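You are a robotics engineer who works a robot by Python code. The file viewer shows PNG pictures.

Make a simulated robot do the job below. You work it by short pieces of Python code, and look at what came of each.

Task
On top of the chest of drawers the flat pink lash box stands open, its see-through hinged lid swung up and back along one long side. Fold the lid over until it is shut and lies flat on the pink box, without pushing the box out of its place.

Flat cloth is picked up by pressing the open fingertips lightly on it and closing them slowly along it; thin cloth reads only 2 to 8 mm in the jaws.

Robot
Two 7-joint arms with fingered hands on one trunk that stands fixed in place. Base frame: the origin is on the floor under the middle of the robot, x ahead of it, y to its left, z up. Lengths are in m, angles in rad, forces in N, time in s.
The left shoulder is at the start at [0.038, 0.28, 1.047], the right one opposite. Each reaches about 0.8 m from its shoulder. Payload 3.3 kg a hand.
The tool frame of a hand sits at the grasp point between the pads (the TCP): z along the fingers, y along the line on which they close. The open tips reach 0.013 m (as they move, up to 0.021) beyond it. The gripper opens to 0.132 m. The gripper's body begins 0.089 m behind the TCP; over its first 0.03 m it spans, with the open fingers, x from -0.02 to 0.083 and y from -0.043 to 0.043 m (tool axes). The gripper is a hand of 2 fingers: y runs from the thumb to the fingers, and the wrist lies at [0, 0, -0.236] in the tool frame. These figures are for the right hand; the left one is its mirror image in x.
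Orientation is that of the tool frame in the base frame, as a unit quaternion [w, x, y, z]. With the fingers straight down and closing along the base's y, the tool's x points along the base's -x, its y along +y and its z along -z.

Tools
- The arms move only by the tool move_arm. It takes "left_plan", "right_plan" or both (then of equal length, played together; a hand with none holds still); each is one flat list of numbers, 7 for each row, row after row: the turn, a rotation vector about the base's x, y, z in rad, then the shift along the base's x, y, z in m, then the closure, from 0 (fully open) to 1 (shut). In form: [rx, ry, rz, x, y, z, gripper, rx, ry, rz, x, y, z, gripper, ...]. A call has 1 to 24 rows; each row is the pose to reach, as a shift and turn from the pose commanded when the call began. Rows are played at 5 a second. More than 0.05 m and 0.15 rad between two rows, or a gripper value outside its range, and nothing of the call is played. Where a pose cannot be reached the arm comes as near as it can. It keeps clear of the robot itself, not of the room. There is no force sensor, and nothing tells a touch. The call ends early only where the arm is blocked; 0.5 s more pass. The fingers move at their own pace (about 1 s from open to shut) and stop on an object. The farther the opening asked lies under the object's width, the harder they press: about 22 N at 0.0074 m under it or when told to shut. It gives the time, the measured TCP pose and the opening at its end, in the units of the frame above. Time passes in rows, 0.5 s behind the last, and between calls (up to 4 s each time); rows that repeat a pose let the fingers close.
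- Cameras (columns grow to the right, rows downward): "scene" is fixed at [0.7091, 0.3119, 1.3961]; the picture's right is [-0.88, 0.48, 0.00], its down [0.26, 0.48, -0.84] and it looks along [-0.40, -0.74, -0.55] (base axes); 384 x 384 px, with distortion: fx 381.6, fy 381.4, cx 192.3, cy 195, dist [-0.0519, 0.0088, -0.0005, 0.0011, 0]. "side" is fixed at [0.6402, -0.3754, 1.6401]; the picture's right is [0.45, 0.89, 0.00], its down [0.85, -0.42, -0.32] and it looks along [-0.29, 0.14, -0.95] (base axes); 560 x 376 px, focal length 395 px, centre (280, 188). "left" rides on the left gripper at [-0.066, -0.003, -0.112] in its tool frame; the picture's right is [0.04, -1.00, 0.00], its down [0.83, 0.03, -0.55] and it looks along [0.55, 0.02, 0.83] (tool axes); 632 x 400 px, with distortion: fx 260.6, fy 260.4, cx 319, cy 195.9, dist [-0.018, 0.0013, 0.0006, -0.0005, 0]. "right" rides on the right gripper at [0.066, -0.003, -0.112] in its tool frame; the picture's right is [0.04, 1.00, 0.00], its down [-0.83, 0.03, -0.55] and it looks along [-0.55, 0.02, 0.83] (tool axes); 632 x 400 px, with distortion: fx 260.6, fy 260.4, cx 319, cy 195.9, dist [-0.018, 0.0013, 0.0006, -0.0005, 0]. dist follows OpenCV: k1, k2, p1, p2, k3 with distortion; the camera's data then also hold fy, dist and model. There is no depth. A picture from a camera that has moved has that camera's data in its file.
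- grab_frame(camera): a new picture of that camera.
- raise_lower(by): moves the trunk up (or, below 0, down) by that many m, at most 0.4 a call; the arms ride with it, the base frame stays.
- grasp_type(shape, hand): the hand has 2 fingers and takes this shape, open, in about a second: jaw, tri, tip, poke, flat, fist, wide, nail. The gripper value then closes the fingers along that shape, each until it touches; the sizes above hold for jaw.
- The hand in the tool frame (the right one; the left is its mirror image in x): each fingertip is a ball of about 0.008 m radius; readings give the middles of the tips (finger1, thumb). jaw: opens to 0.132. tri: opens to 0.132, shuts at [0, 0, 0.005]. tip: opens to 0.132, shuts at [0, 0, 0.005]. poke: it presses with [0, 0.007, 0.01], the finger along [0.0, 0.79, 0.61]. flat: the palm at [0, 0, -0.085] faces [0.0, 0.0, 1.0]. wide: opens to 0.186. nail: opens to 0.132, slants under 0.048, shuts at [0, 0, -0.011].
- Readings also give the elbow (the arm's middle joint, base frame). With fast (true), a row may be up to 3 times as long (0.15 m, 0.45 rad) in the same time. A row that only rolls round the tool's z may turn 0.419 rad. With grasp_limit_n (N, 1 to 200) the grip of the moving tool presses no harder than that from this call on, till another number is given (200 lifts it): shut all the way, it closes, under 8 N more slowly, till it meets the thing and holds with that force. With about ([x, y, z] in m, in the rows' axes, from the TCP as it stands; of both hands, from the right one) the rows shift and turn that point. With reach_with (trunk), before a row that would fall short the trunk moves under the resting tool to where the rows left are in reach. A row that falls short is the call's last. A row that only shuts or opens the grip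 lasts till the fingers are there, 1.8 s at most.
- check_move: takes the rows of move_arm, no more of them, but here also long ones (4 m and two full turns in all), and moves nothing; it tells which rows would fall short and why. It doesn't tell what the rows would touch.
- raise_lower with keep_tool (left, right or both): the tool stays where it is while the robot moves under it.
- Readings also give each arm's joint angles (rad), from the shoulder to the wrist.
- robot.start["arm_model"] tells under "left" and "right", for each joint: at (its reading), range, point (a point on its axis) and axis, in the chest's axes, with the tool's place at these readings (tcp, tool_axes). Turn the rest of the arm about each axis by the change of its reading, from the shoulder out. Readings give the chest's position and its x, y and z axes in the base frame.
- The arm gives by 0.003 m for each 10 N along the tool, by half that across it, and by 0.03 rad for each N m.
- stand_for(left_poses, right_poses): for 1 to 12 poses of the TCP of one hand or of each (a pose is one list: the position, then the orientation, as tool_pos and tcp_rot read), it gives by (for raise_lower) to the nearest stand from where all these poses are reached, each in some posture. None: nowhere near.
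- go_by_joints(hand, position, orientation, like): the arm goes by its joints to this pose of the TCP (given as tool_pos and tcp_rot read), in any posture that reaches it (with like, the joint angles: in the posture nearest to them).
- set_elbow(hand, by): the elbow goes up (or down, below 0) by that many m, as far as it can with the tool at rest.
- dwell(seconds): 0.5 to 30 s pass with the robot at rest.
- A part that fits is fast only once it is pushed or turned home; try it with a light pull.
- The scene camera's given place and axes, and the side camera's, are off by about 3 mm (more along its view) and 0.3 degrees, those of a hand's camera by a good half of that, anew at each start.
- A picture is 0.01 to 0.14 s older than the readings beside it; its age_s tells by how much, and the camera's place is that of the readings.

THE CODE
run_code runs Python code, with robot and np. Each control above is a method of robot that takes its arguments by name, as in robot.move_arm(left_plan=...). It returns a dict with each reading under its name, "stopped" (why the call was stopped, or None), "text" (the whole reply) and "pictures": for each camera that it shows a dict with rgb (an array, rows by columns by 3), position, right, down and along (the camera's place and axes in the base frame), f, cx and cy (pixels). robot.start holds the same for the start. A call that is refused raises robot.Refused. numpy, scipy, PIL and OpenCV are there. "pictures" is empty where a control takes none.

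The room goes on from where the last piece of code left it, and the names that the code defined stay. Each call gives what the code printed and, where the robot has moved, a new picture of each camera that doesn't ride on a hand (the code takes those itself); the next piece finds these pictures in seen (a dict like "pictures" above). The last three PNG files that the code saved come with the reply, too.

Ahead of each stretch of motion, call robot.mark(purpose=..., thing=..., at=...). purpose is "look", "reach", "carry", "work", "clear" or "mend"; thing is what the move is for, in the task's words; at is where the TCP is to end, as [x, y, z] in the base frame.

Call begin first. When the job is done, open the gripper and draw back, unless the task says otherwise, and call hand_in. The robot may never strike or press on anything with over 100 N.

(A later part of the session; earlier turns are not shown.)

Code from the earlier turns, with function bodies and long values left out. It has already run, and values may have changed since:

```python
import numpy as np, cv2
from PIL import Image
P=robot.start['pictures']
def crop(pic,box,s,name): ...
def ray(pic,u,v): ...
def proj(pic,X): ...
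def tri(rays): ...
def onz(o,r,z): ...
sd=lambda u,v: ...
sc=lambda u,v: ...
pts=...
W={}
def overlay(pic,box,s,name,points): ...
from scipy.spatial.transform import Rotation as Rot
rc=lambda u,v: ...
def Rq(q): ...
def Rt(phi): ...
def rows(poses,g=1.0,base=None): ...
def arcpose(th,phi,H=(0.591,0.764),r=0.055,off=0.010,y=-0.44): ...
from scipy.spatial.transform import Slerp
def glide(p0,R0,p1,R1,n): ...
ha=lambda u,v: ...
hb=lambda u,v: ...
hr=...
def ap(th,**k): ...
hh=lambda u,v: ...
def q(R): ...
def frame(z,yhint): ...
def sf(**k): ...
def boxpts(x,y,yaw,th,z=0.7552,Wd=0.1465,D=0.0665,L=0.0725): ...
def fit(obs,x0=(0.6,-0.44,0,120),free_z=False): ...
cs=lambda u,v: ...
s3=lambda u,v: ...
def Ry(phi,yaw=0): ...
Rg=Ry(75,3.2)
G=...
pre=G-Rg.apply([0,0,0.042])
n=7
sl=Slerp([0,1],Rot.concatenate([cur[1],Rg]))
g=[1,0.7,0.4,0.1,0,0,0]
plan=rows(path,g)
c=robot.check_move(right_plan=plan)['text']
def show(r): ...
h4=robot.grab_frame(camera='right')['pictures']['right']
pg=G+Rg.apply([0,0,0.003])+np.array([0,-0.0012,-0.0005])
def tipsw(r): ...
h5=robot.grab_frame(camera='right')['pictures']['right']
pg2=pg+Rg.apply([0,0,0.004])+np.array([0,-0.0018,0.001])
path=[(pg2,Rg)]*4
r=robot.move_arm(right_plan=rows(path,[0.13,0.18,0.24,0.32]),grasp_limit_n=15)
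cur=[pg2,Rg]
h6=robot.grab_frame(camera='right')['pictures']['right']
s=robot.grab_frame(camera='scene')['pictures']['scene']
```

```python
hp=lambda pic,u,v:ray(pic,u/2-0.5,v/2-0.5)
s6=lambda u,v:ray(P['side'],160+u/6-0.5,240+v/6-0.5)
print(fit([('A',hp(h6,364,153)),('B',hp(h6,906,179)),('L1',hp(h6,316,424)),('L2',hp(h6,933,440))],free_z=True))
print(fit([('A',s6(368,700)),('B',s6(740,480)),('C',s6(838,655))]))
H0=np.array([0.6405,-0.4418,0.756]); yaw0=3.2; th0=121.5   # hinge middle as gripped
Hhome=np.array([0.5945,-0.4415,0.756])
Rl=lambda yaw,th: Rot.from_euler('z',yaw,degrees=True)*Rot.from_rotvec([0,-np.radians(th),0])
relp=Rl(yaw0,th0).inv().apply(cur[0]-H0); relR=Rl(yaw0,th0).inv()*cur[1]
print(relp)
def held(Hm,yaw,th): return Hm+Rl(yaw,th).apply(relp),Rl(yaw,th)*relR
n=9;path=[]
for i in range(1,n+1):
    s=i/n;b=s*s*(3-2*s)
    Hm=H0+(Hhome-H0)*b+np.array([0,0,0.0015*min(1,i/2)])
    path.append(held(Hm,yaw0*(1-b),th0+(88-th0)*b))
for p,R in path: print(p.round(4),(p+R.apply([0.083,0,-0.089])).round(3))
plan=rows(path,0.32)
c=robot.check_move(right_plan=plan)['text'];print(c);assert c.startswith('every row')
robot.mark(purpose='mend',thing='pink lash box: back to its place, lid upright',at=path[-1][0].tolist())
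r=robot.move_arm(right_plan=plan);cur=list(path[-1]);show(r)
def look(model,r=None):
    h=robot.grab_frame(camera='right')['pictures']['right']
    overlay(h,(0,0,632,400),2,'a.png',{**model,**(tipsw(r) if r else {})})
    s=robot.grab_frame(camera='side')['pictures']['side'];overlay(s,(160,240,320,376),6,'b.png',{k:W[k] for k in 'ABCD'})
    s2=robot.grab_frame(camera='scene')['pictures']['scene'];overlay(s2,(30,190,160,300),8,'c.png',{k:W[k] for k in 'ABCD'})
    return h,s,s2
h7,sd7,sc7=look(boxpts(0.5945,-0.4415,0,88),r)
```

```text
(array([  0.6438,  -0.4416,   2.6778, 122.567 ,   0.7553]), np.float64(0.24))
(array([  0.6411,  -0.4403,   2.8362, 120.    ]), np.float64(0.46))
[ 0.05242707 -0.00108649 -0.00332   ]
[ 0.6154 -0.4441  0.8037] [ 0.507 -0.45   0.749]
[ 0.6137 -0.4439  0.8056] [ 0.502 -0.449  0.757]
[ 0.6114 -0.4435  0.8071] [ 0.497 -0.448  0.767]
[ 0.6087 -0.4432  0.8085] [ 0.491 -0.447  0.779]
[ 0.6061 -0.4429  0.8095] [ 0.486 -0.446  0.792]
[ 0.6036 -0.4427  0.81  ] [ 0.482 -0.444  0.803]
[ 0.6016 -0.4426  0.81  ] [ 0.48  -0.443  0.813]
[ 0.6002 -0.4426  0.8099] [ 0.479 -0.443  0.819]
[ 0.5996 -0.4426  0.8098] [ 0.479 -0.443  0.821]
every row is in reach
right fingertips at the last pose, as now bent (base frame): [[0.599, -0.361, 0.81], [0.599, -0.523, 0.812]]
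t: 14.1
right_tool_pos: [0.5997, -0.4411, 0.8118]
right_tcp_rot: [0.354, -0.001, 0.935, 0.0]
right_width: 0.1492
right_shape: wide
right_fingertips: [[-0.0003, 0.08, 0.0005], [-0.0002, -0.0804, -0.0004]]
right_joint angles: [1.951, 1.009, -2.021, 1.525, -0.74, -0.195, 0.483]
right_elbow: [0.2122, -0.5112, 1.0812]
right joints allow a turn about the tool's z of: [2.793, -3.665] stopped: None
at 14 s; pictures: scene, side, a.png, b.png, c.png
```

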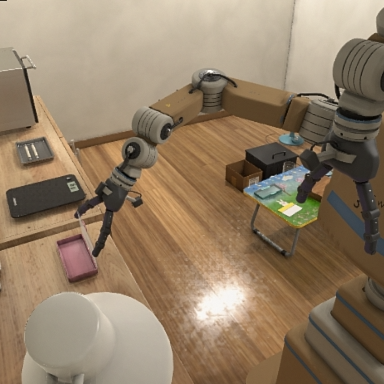

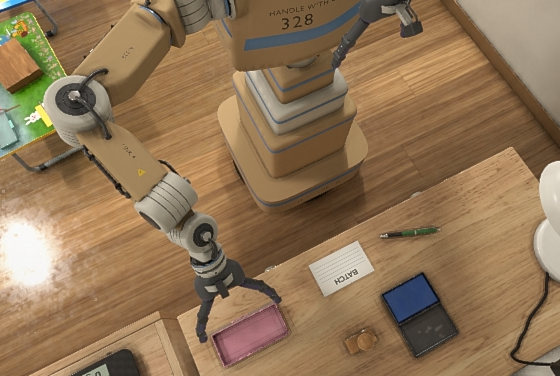

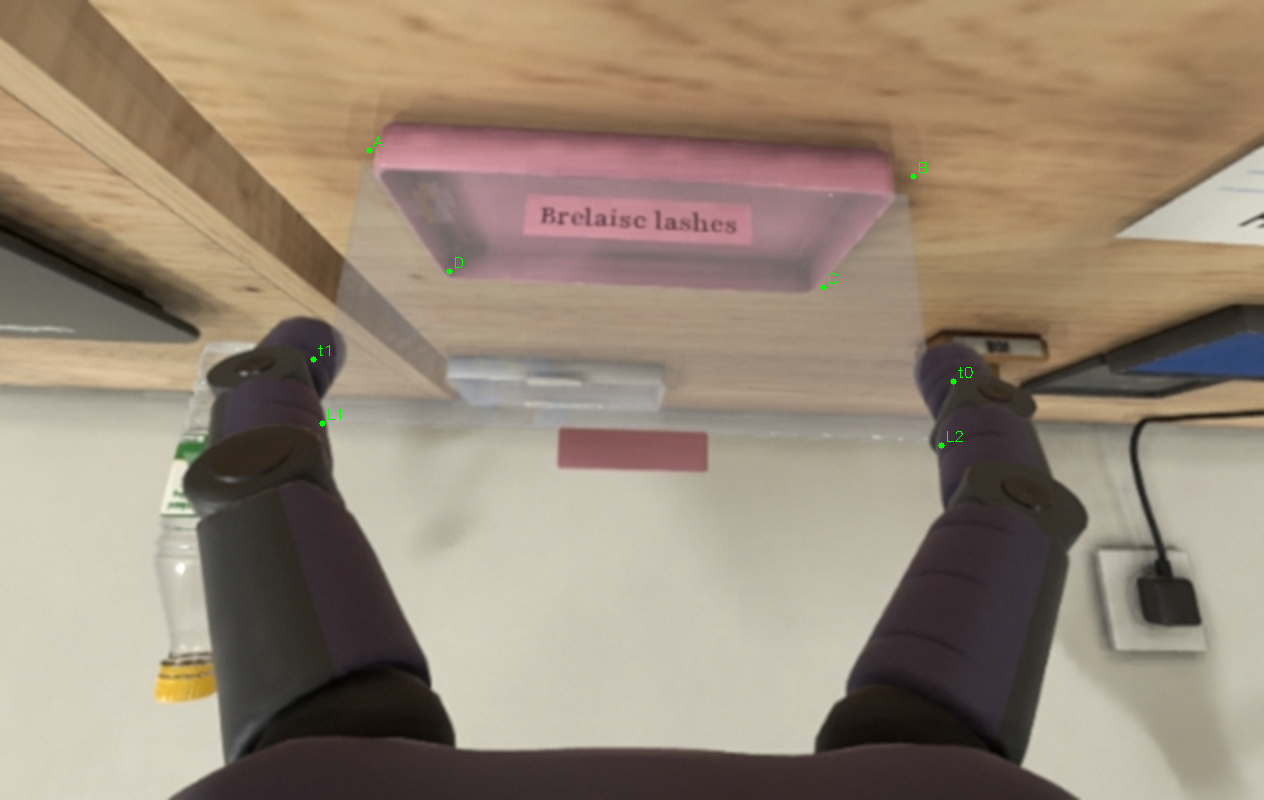

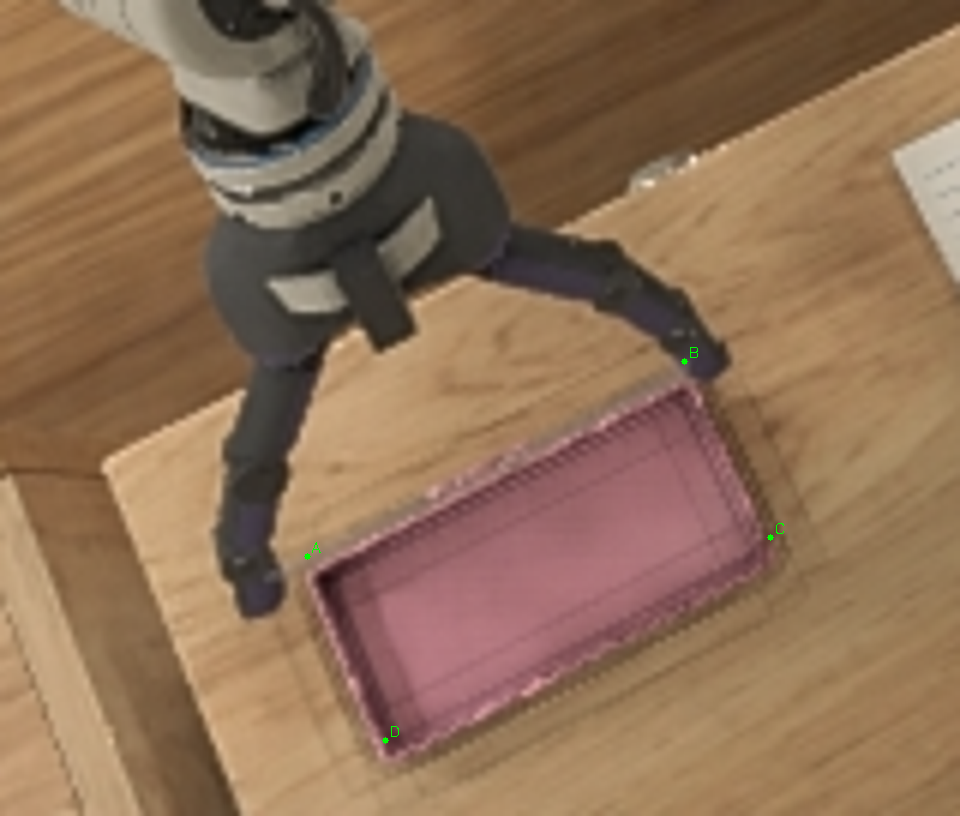

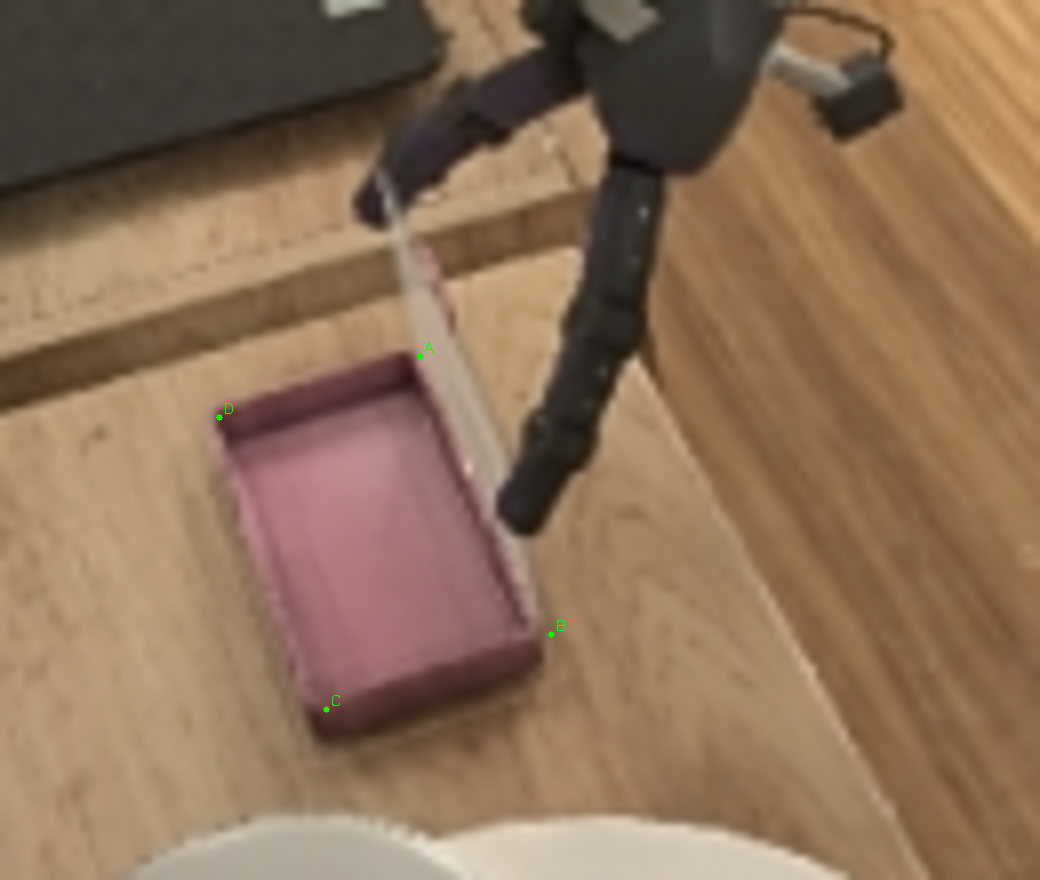

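```python
s8=lambda u,v:ray(P['scene'],30+u/8-0.5,190+v/8-0.5)
ob={'A':((375,168),(310,575),(412,350)),'B':((895,192),(695,378),(542,628)),'C':((818,291),(778,560),(315,712)),'D':((447,277),(390,762),(215,412))}
for k,(a,b,c) in ob.items():
    X,e=tri([hp(h7,*a),s6(*b)]);X0,_=tri([hr[k],sd(*pts[k][0])]);X2,_=tri([s6(*b),s8(*c)])
    print(k,X.round(4),np.round(e,4),'vs start',(X-X0).round(4),'fixed cams vs start',(X2-W[k]).round(4))
print(fit([(k,hp(h7,*v[0])) for k,v in ob.items()],free_z=True))
print(fit([('A',hp(h7,375,168)),('B',hp(h7,895,192)),('L1',hp(h7,318,424)),('L2',hp(h7,935,440))],x0=(0.6,-0.44,0,90),free_z=True))
print(cur[0])
```

```text
A [ 0.5986 -0.5153  0.7574] [0.0005 0.0005] vs start [ 0.0047 -0.0007  0.0019] fixed cams vs start [ 0.004 -0.001  0.003]
B [ 0.6004 -0.368   0.7552] [0.0021 0.0021] vs start [ 0.0058  0.0002 -0.0001] fixed cams vs start [0.0048 0.001  0.0048]
C [ 0.6675 -0.3676  0.7536] [0.0002 0.0002] vs start [ 0.0068  0.0003 -0.0013] fixed cams vs start [ 0.0054 -0.0007  0.0003]
D [ 0.6654 -0.5162  0.7555] [0.0007 0.0007] vs start [ 0.0036 -0.001   0.001 ] fixed cams vs start [ 0.0037 -0.0007  0.0027]
(array([  0.5999,  -0.4433,   0.2852, 120.    ,   0.7554]), np.float64(0.65))
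(array([ 0.6017, -0.4432,  0.3794, 93.4134,  0.7548]), np.float64(0.31))
[ 0.59964765 -0.44258649  0.80977926]
at 14 s; pictures: none, as the robot has not moved
```

```python
H1=np.array([0.599,-0.4415,0.7563]);relp=Rl(0,90).inv().apply(cur[0]-H1);relR=Rl(0,90).inv()*cur[1];print(relp)
Hh=np.array([0.5943,-0.4413,0.7555])
pathA=[held(H1+(Hh-H1)*b,0,90-20*b) for b in (0.15,0.45,0.78,1.0)]
def piv(th,phi,Hm=Hh): return held(Hm,0,th)[0],Rt(phi)
pathB=[piv(th,ph) for th,ph in [(66,21.5),(60,22),(53,22.5),(46,23),(39,24),(33,25),(30,25)]]
for p,R in pathA+pathB: print(p.round(4),np.degrees(np.arcsin(R.apply([0,0,1])[0])).round(1))
c=robot.check_move(right_plan=rows(pathA+pathB+[piv(15,26),piv(0,27)],0.32))['text'];print(c);assert c.startswith('every row')
robot.mark(purpose='work',thing='lid of the pink lash box: fold it over',at=pathB[-1][0].tolist())
r=robot.move_arm(right_plan=rows(pathA,0.32));cur=list(pathA[-1]);show(r)
h8=robot.grab_frame(camera='right')['pictures']['right']
assert r['stopped'] is None and r['right_width']>0.145
r=robot.move_arm(right_plan=rows(pathB,0.32),grasp_limit_n=7);cur=list(pathB[-1]);show(r)
h9,sd9,sc9=look(boxpts(0.5945,-0.4415,0,30),r)
```

```text
[ 0.05347926 -0.00108649 -0.00064765]
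[ 0.6017 -0.4426  0.8096] 38.5
[ 0.6059 -0.4425  0.8087] 32.5
[ 0.6103 -0.4424  0.807 ] 25.9
[ 0.6132 -0.4424  0.8055] 21.5
[ 0.6166 -0.4424  0.8041] 21.5
[ 0.6216 -0.4424  0.8015] 22.0
[ 0.627  -0.4424  0.7978] 22.5
[ 0.6319 -0.4424  0.7935] 23.0
[ 0.6363 -0.4424  0.7887] 24.0
[ 0.6395 -0.4424  0.7841] 25.0
[ 0.6409 -0.4424  0.7817] 25.0
every row is in reach
right fingertips at the last pose, as now bent (base frame): [[0.647, -0.361, 0.755], [0.647, -0.522, 0.757]]
t: 15.7
right_tool_pos: [0.6132, -0.4405, 0.8074]
right_tcp_rot: [0.188, 0.0, 0.982, -0.001]
right_width: 0.1491
right_shape: wide
right_fingertips: [[0.0005, 0.0809, 0.0007], [-0.0002, -0.0804, -0.0004]]
right_joint angles: [1.937, 0.574, -2.114, 0.801, -1.058, 0.33, 0.34]
right_elbow: [0.2907, -0.4174, 1.0954]
right joints allow a turn about the tool's z of: [3.316, -3.665] stopped: None
t: 17.4
right_tool_pos: [0.6406, -0.4398, 0.7829]
right_tcp_rot: [0.216, -0.001, 0.976, -0.001]
right_width: 0.1501
right_shape: wide
right_fingertips: [[0.0005, 0.0809, 0.0007], [-0.0002, -0.0817, 0.0007]]
right_joint angles: [1.838, 0.515, -2.117, 0.66, -0.941, 0.349, 0.323]
right_elbow: [0.3039, -0.4, 1.0752]
right joints allow a turn about the tool's z of: [2.967, -3.665] stopped: None
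at 17 s; pictures: scene, side, a.png, b.png, c.png
```

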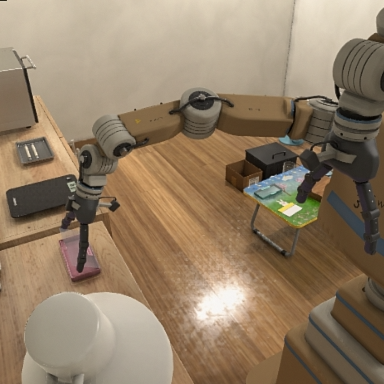

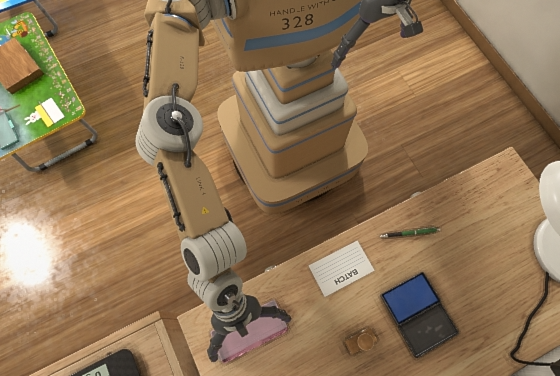

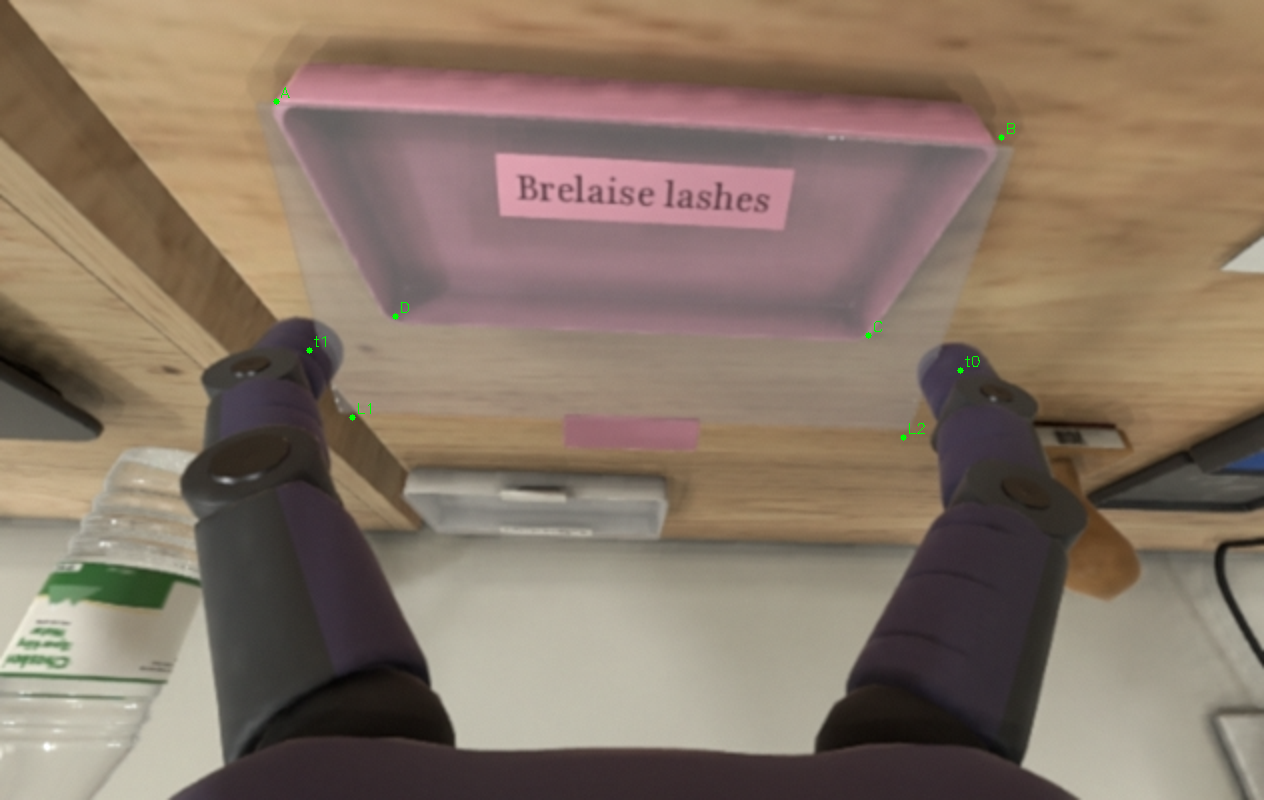

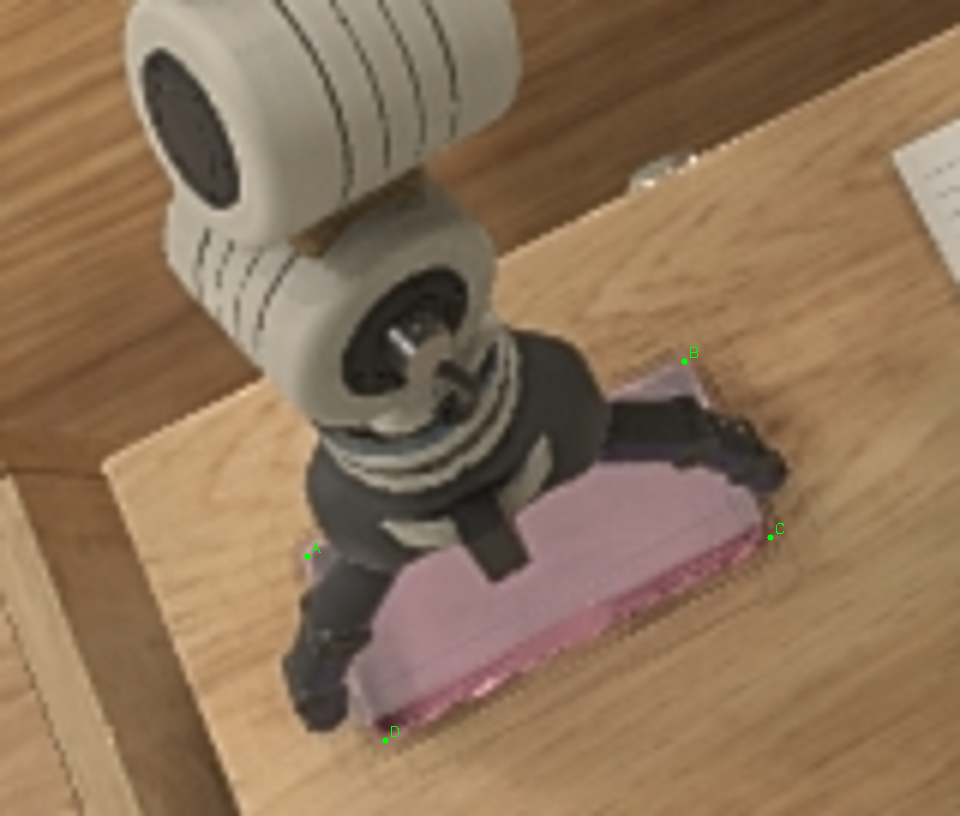

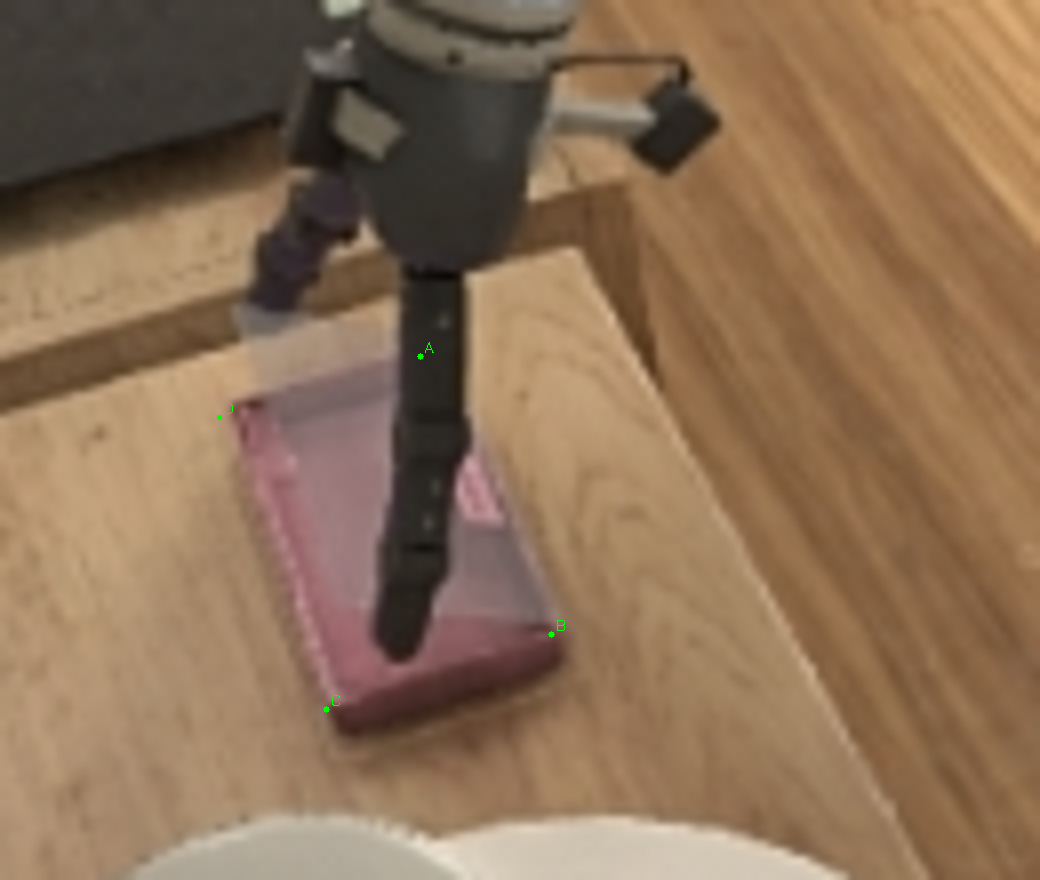

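```python
Hh2=Hh+np.array([0,-0.0005,0])
pathC=[piv(th,ph,Hh2) for th,ph in [(26,25.3),(19,25.8),(12,26.3),(6,26.7),(1,27),(-2.5,27)]]
for p,R in pathC: print(p.round(4))
c=robot.check_move(right_plan=rows(pathC,0.32))['text'];print(c);assert c.startswith('every row')
robot.mark(purpose='work',thing='lid of the pink lash box: fold it shut',at=pathC[-1][0].tolist())
r=robot.move_arm(right_plan=rows(pathC,0.32));cur=list(pathC[-1]);show(r)
h10,sd10,sc10=look(boxpts(0.5945,-0.4415,0,0),r)
```

```text
[ 0.6427 -0.4429  0.7784]
[ 0.6451 -0.4429  0.7723]
[ 0.6467 -0.4429  0.766 ]
[ 0.6476 -0.4429  0.7604]
[ 0.6478 -0.4429  0.7558]
[ 0.6477 -0.4429  0.7525]
every row is in reach
right fingertips at the last pose, as now bent (base frame): [[0.647, -0.36, 0.753], [0.647, -0.523, 0.754]]
t: 19.1
right_tool_pos: [0.648, -0.4409, 0.7556]
right_tcp_rot: [0.233, 0.0, 0.972, 0.004]
right_width: 0.1511
right_shape: wide
right_fingertips: [[0.0004, 0.0815, -0.0002], [-0.0002, -0.0817, 0.0007]]
right_joint angles: [1.759, 0.529, -2.084, 0.648, -0.852, 0.309, 0.325]
right_elbow: [0.3032, -0.409, 1.0563]
right joints allow a turn about the tool's z of: [3.142, -3.665] stopped: None
at 19 s; pictures: scene, side, a.png, b.png, c.png
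```

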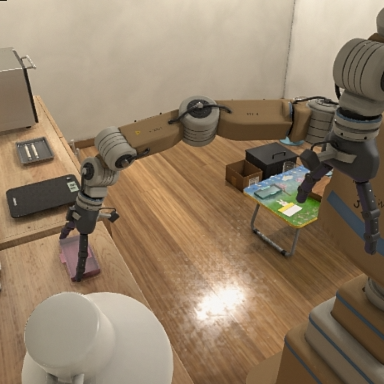

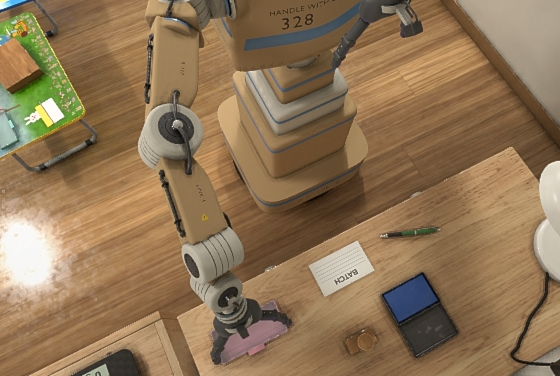

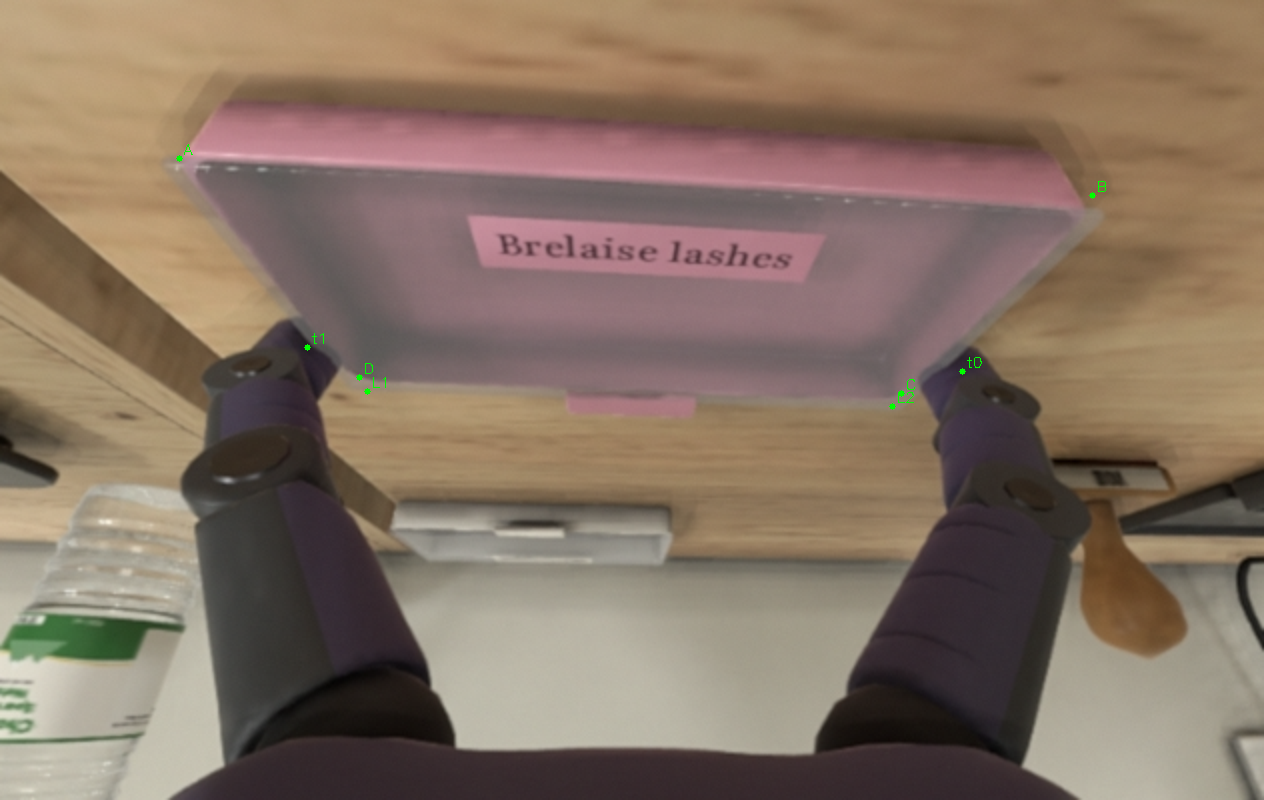

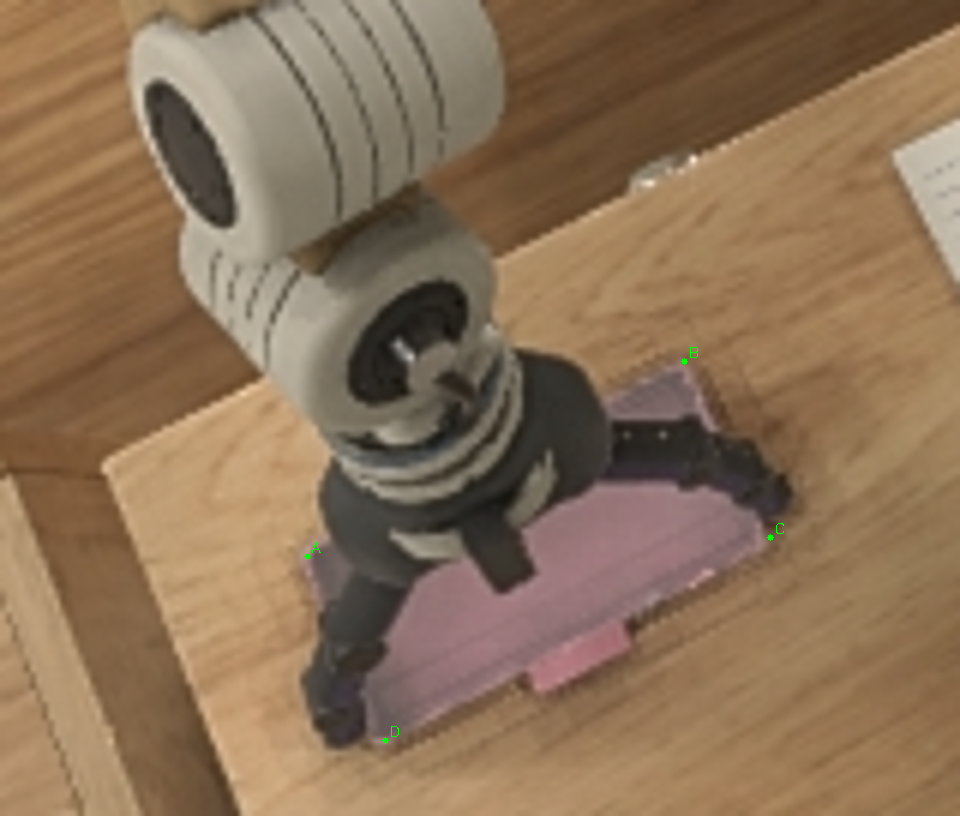

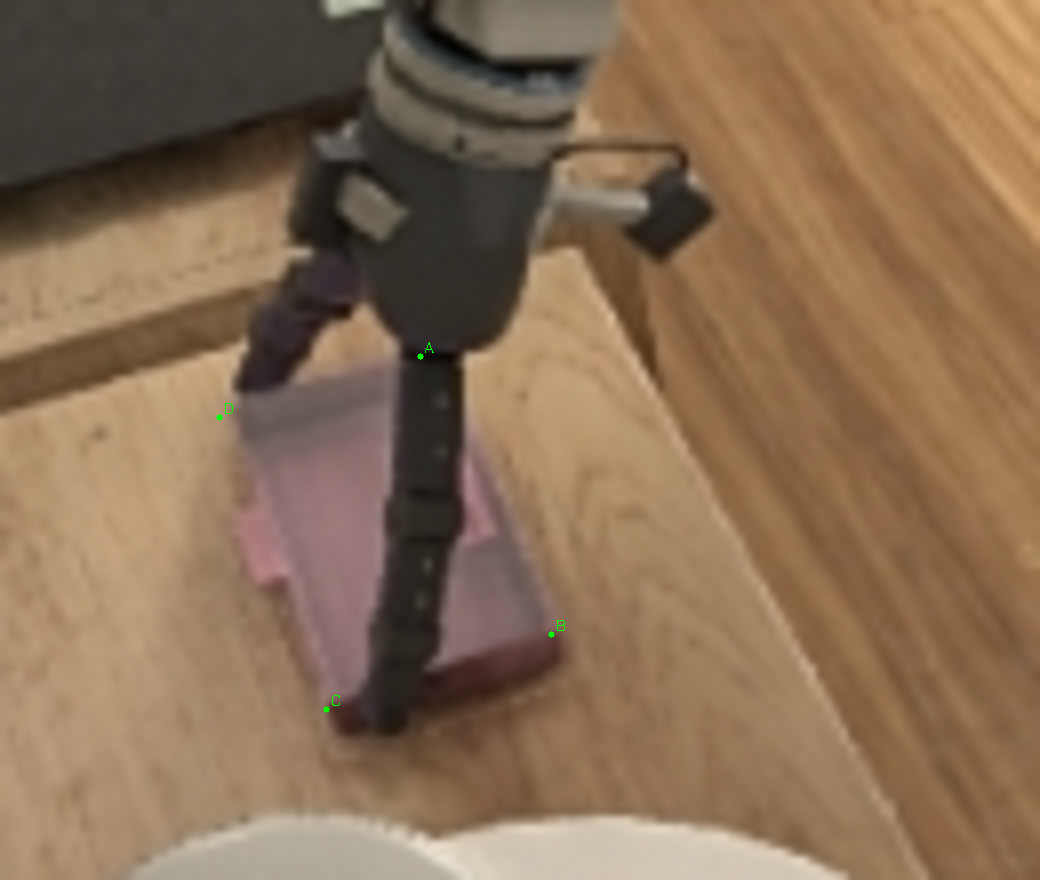

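```python
fr=[robot.grab_frame(camera='right')['pictures']['right'] for _ in range(4)]
hav=dict(fr[0]);hav['rgb']=np.mean([f['rgb'] for f in fr],0)
crop(hav,(75,40,215,210),7,'a.png')
crop(hav,(420,60,560,220),7,'b.png')
crop(hav,(260,175,370,220),10,'c.png')
```

```text
at 19 s; pictures: a.png, b.png, c.png
```

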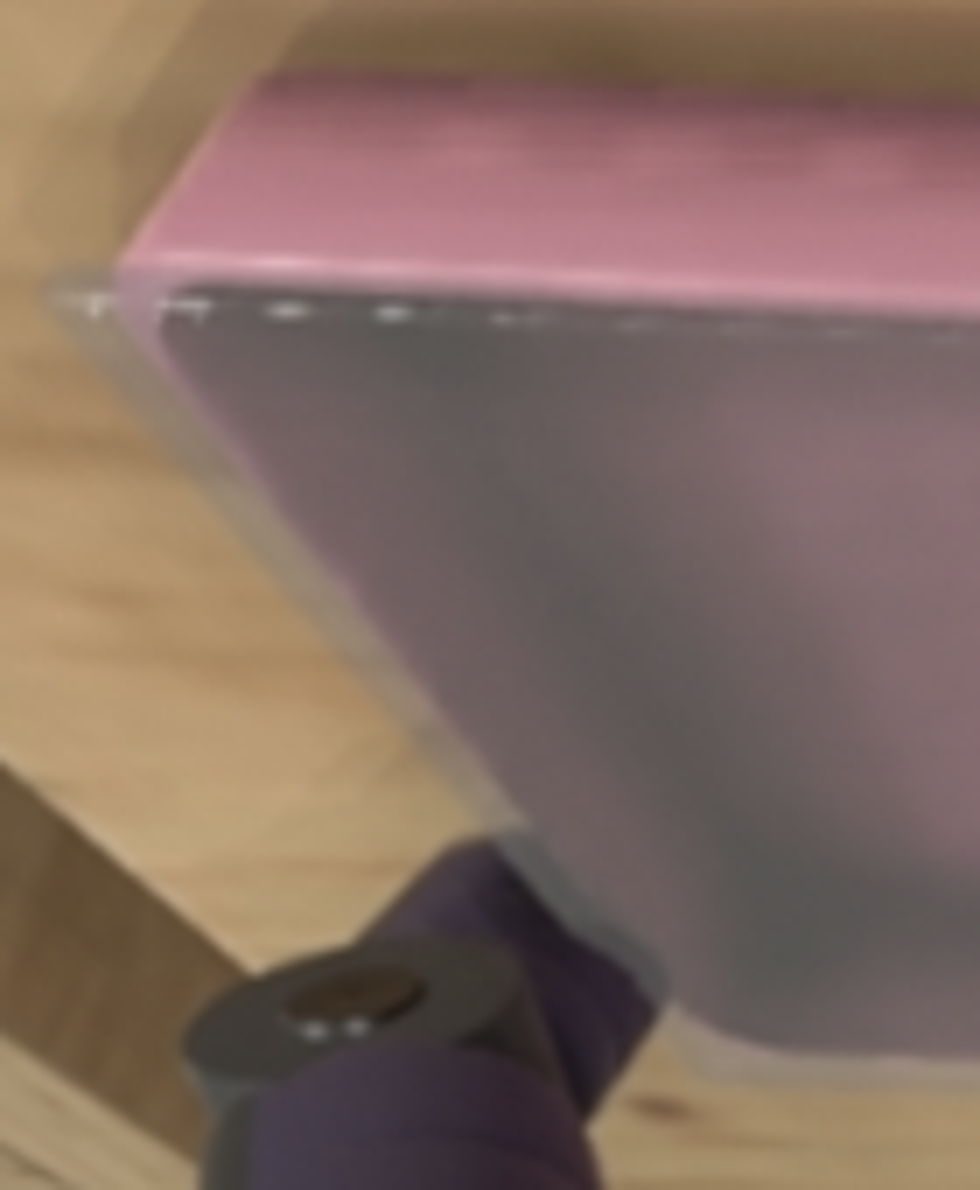

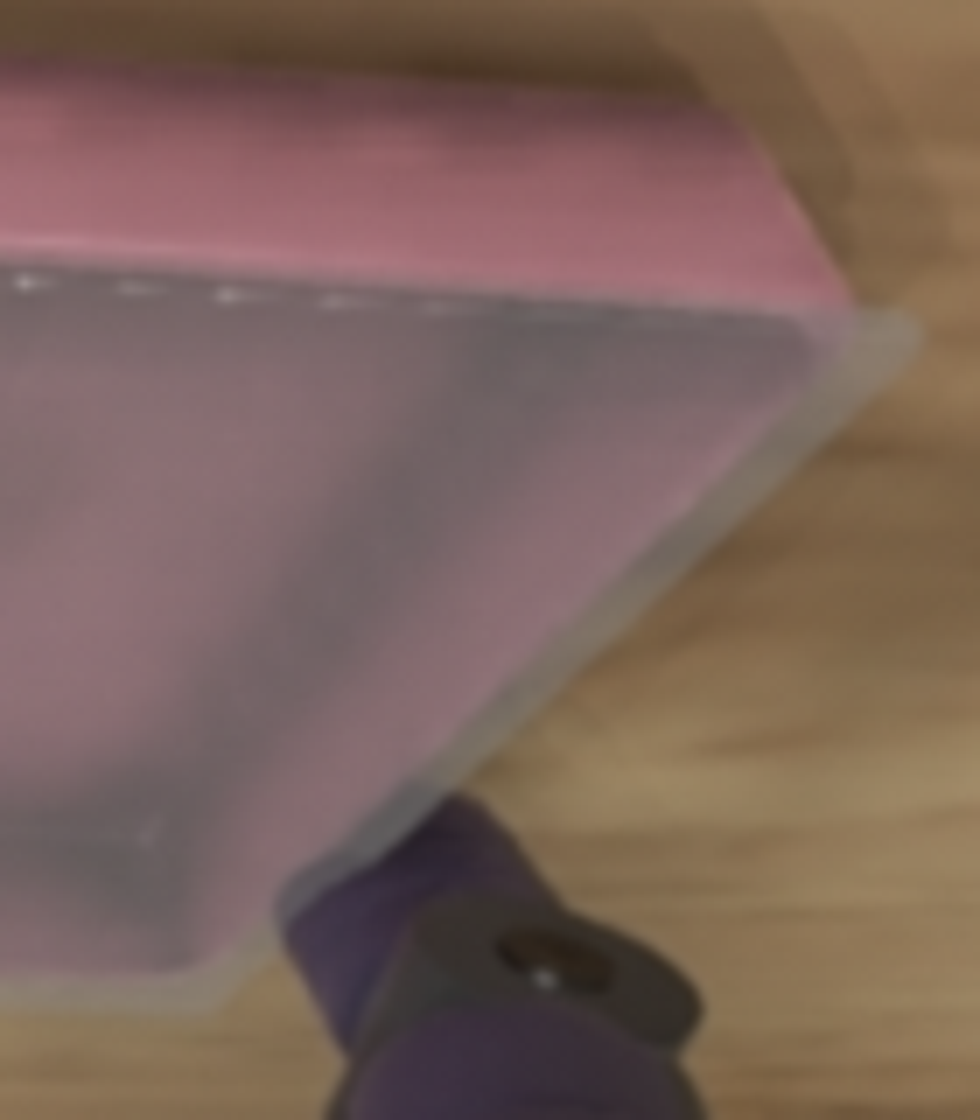

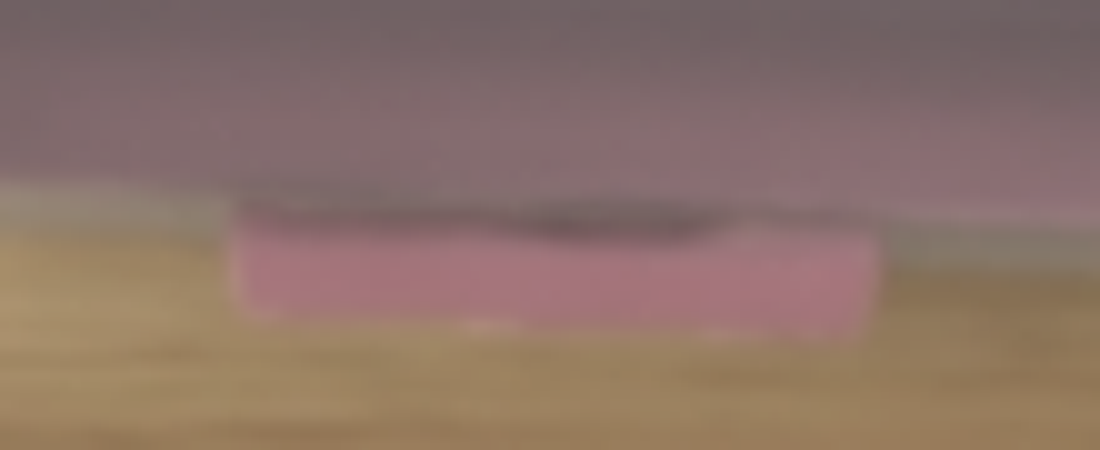

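```python
za=lambda u,v:ray(hav,75+u/7-0.5,40+v/7-0.5);zb=lambda u,v:ray(hav,420+u/7-0.5,60+v/7-0.5)
def mid(r1,r2,w):
    o,d1=r1;_,d2=r2;d1=d1/d1[0];d2=d2/d2[0];s=w/np.linalg.norm(d1-d2);return o+s*(d1+d2)/2
a=mid(za(42,293),zb(925,338),0.1475);b=mid(za(695,1082),zb(215,1015),0.1475)
ang=np.degrees(np.arctan2(b[2]-a[2],b[0]-a[0]));print('lid rear',a.round(4),'front',b.round(4),'angle',ang)
assert abs(ang)<2
pe=np.array([0.50,-0.43,0.93]);Re=Rt(27)
path=[(cur[0],cur[1])]
for i in range(1,9):
    s=i/8;b_=s*s*(3-2*s)
    p=cur[0]+(pe-cur[0])*np.array([b_**1.4,b_,b_**0.9]);path.append((p,Re))
plan=rows(path,[0.05]+[0.0]*8)
c=robot.check_move(right_plan=plan)['text'];print(c);assert c.startswith('every row')
robot.mark(purpose='clear',thing='pink lash box',at=pe.tolist())
r=robot.move_arm(right_plan=plan);cur=list(path[-1]);show(r)
h11=robot.grab_frame(camera='right')['pictures']['right']
Image.fromarray(h11['rgb']).resize((1264,800),Image.BICUBIC).save('a.png')
s=robot.grab_frame(camera='side')['pictures']['side'];crop(s,(185,265,305,376),8,'b.png')
s=robot.grab_frame(camera='scene')['pictures']['scene'];crop(s,(40,200,130,300),9,'c.png')
```

```text
lid rear [ 0.5941 -0.4426  0.7588] front [ 0.6614 -0.4431  0.7595] angle 0.5845533449065836
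every row is in reach
right fingertips at the last pose, as now bent (base frame): [[0.499, -0.347, 0.931], [0.499, -0.51, 0.932]]
t: 22.2
right_tool_pos: [0.4999, -0.4279, 0.931]
right_tcp_rot: [0.235, -0.001, 0.972, 0.001]
right_width: 0.1862
right_shape: wide
right_fingertips: [[0.0006, 0.1019, -0.0129], [-0.0004, -0.1025, -0.0141]]
right_joint angles: [2.443, 0.986, -2.073, 1.679, -1.312, 0.141, 0.667]
right_elbow: [0.1776, -0.5084, 1.1657]
right joints allow a turn about the tool's z of: [2.269, -3.665] stopped: None
at 22 s; pictures: scene, side, a.png, b.png, c.png
```

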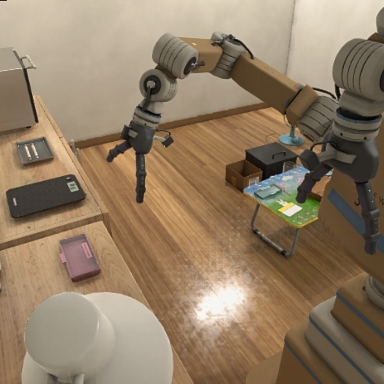

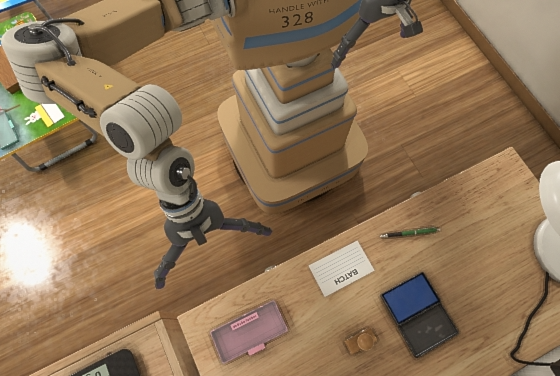

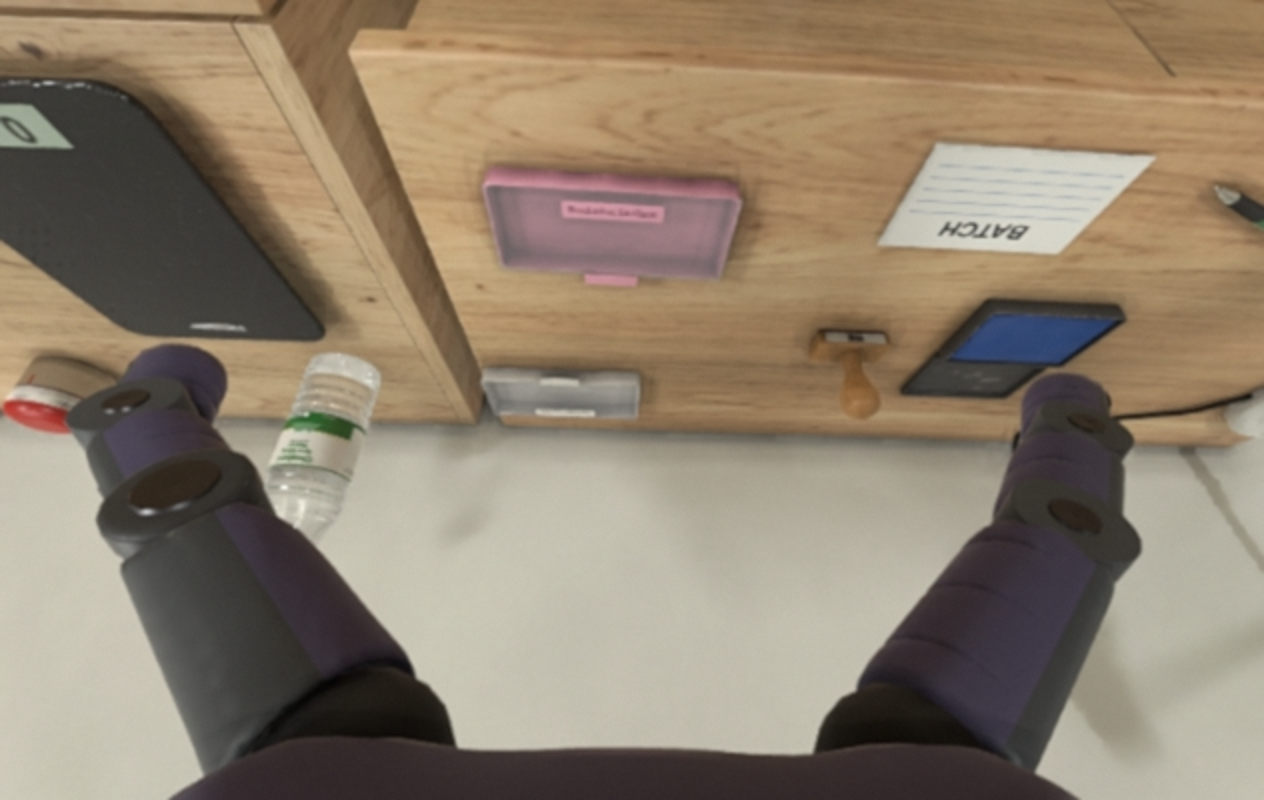

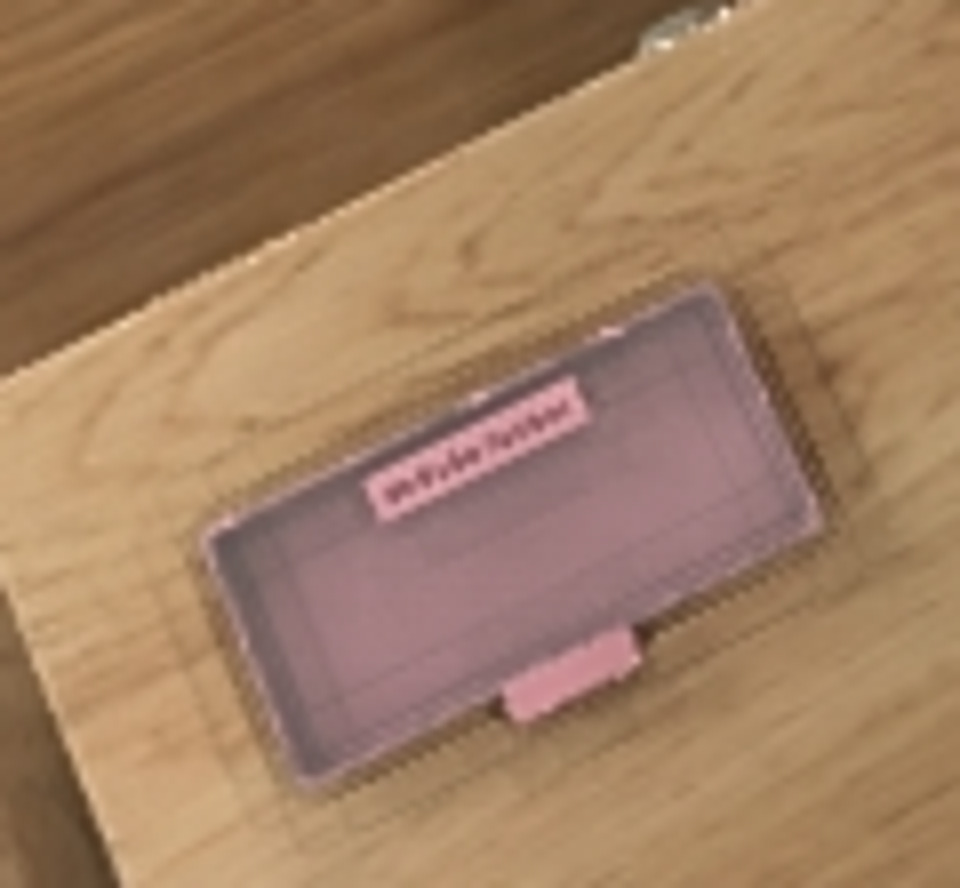

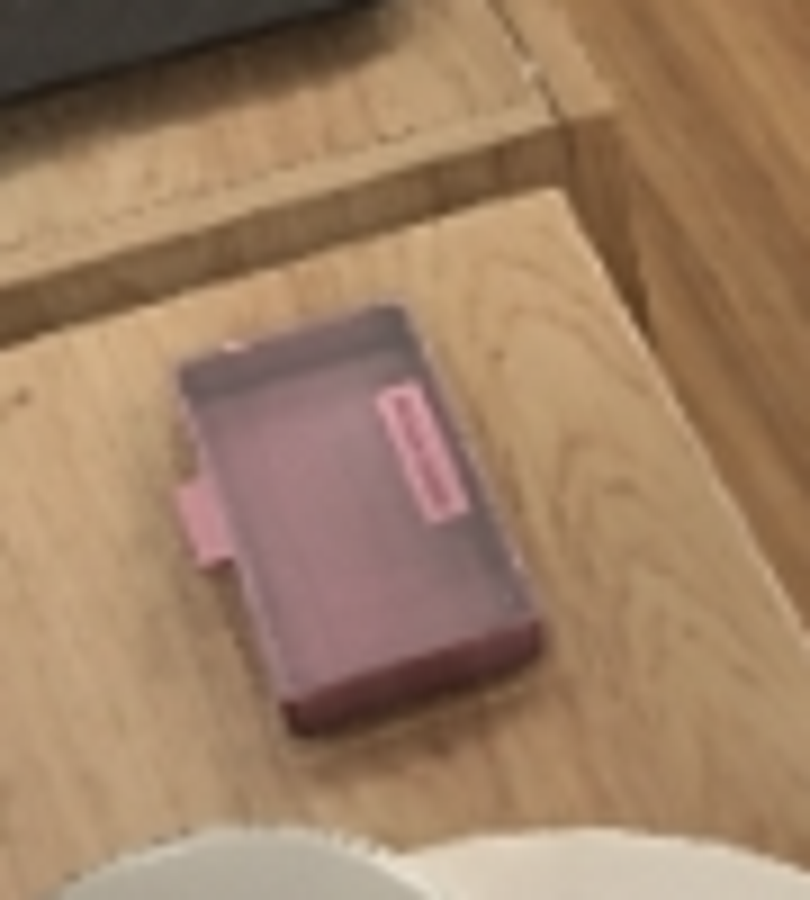

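```python
h=robot.grab_frame(camera='right')['pictures']['right']
crop(h,(230,70,385,155),8,'a.png')
fin={'A':((203,540),(402,298)),'B':((715,280),(543,612)),'C':((822,520),(285,698)),'D':((308,792),(175,360))}
F={}
for k,(a,b) in fin.items():
    F[k],e=tri([sd(*a),sc(*b)]);print(k,F[k].round(4),'vs start rim',(F[k]-W[k]).round(4))
print('lid slope deg',np.degrees(np.arctan2((F['C'][2]+F['D'][2]-F['A'][2]-F['B'][2])/2,0.066)))
s=robot.grab_frame(camera='scene')['pictures']['scene'];crop(s,(50,225,110,290),14,'b.png')
```

```text
A [ 0.5892 -0.5139  0.7659] vs start rim [-0.0037 -0.0009  0.0021]
B [ 0.5911 -0.3661  0.7667] vs start rim [-0.0017  0.0009  0.0035]
C [ 0.6581 -0.368   0.7655] vs start rim [-0.0013 -0.0014  0.0015]
D [ 0.6557 -0.5135  0.7686] vs start rim [-0.003  -0.0007  0.0049]
lid slope deg 0.6520434314172743
at 22 s; pictures: a.png, b.png
```

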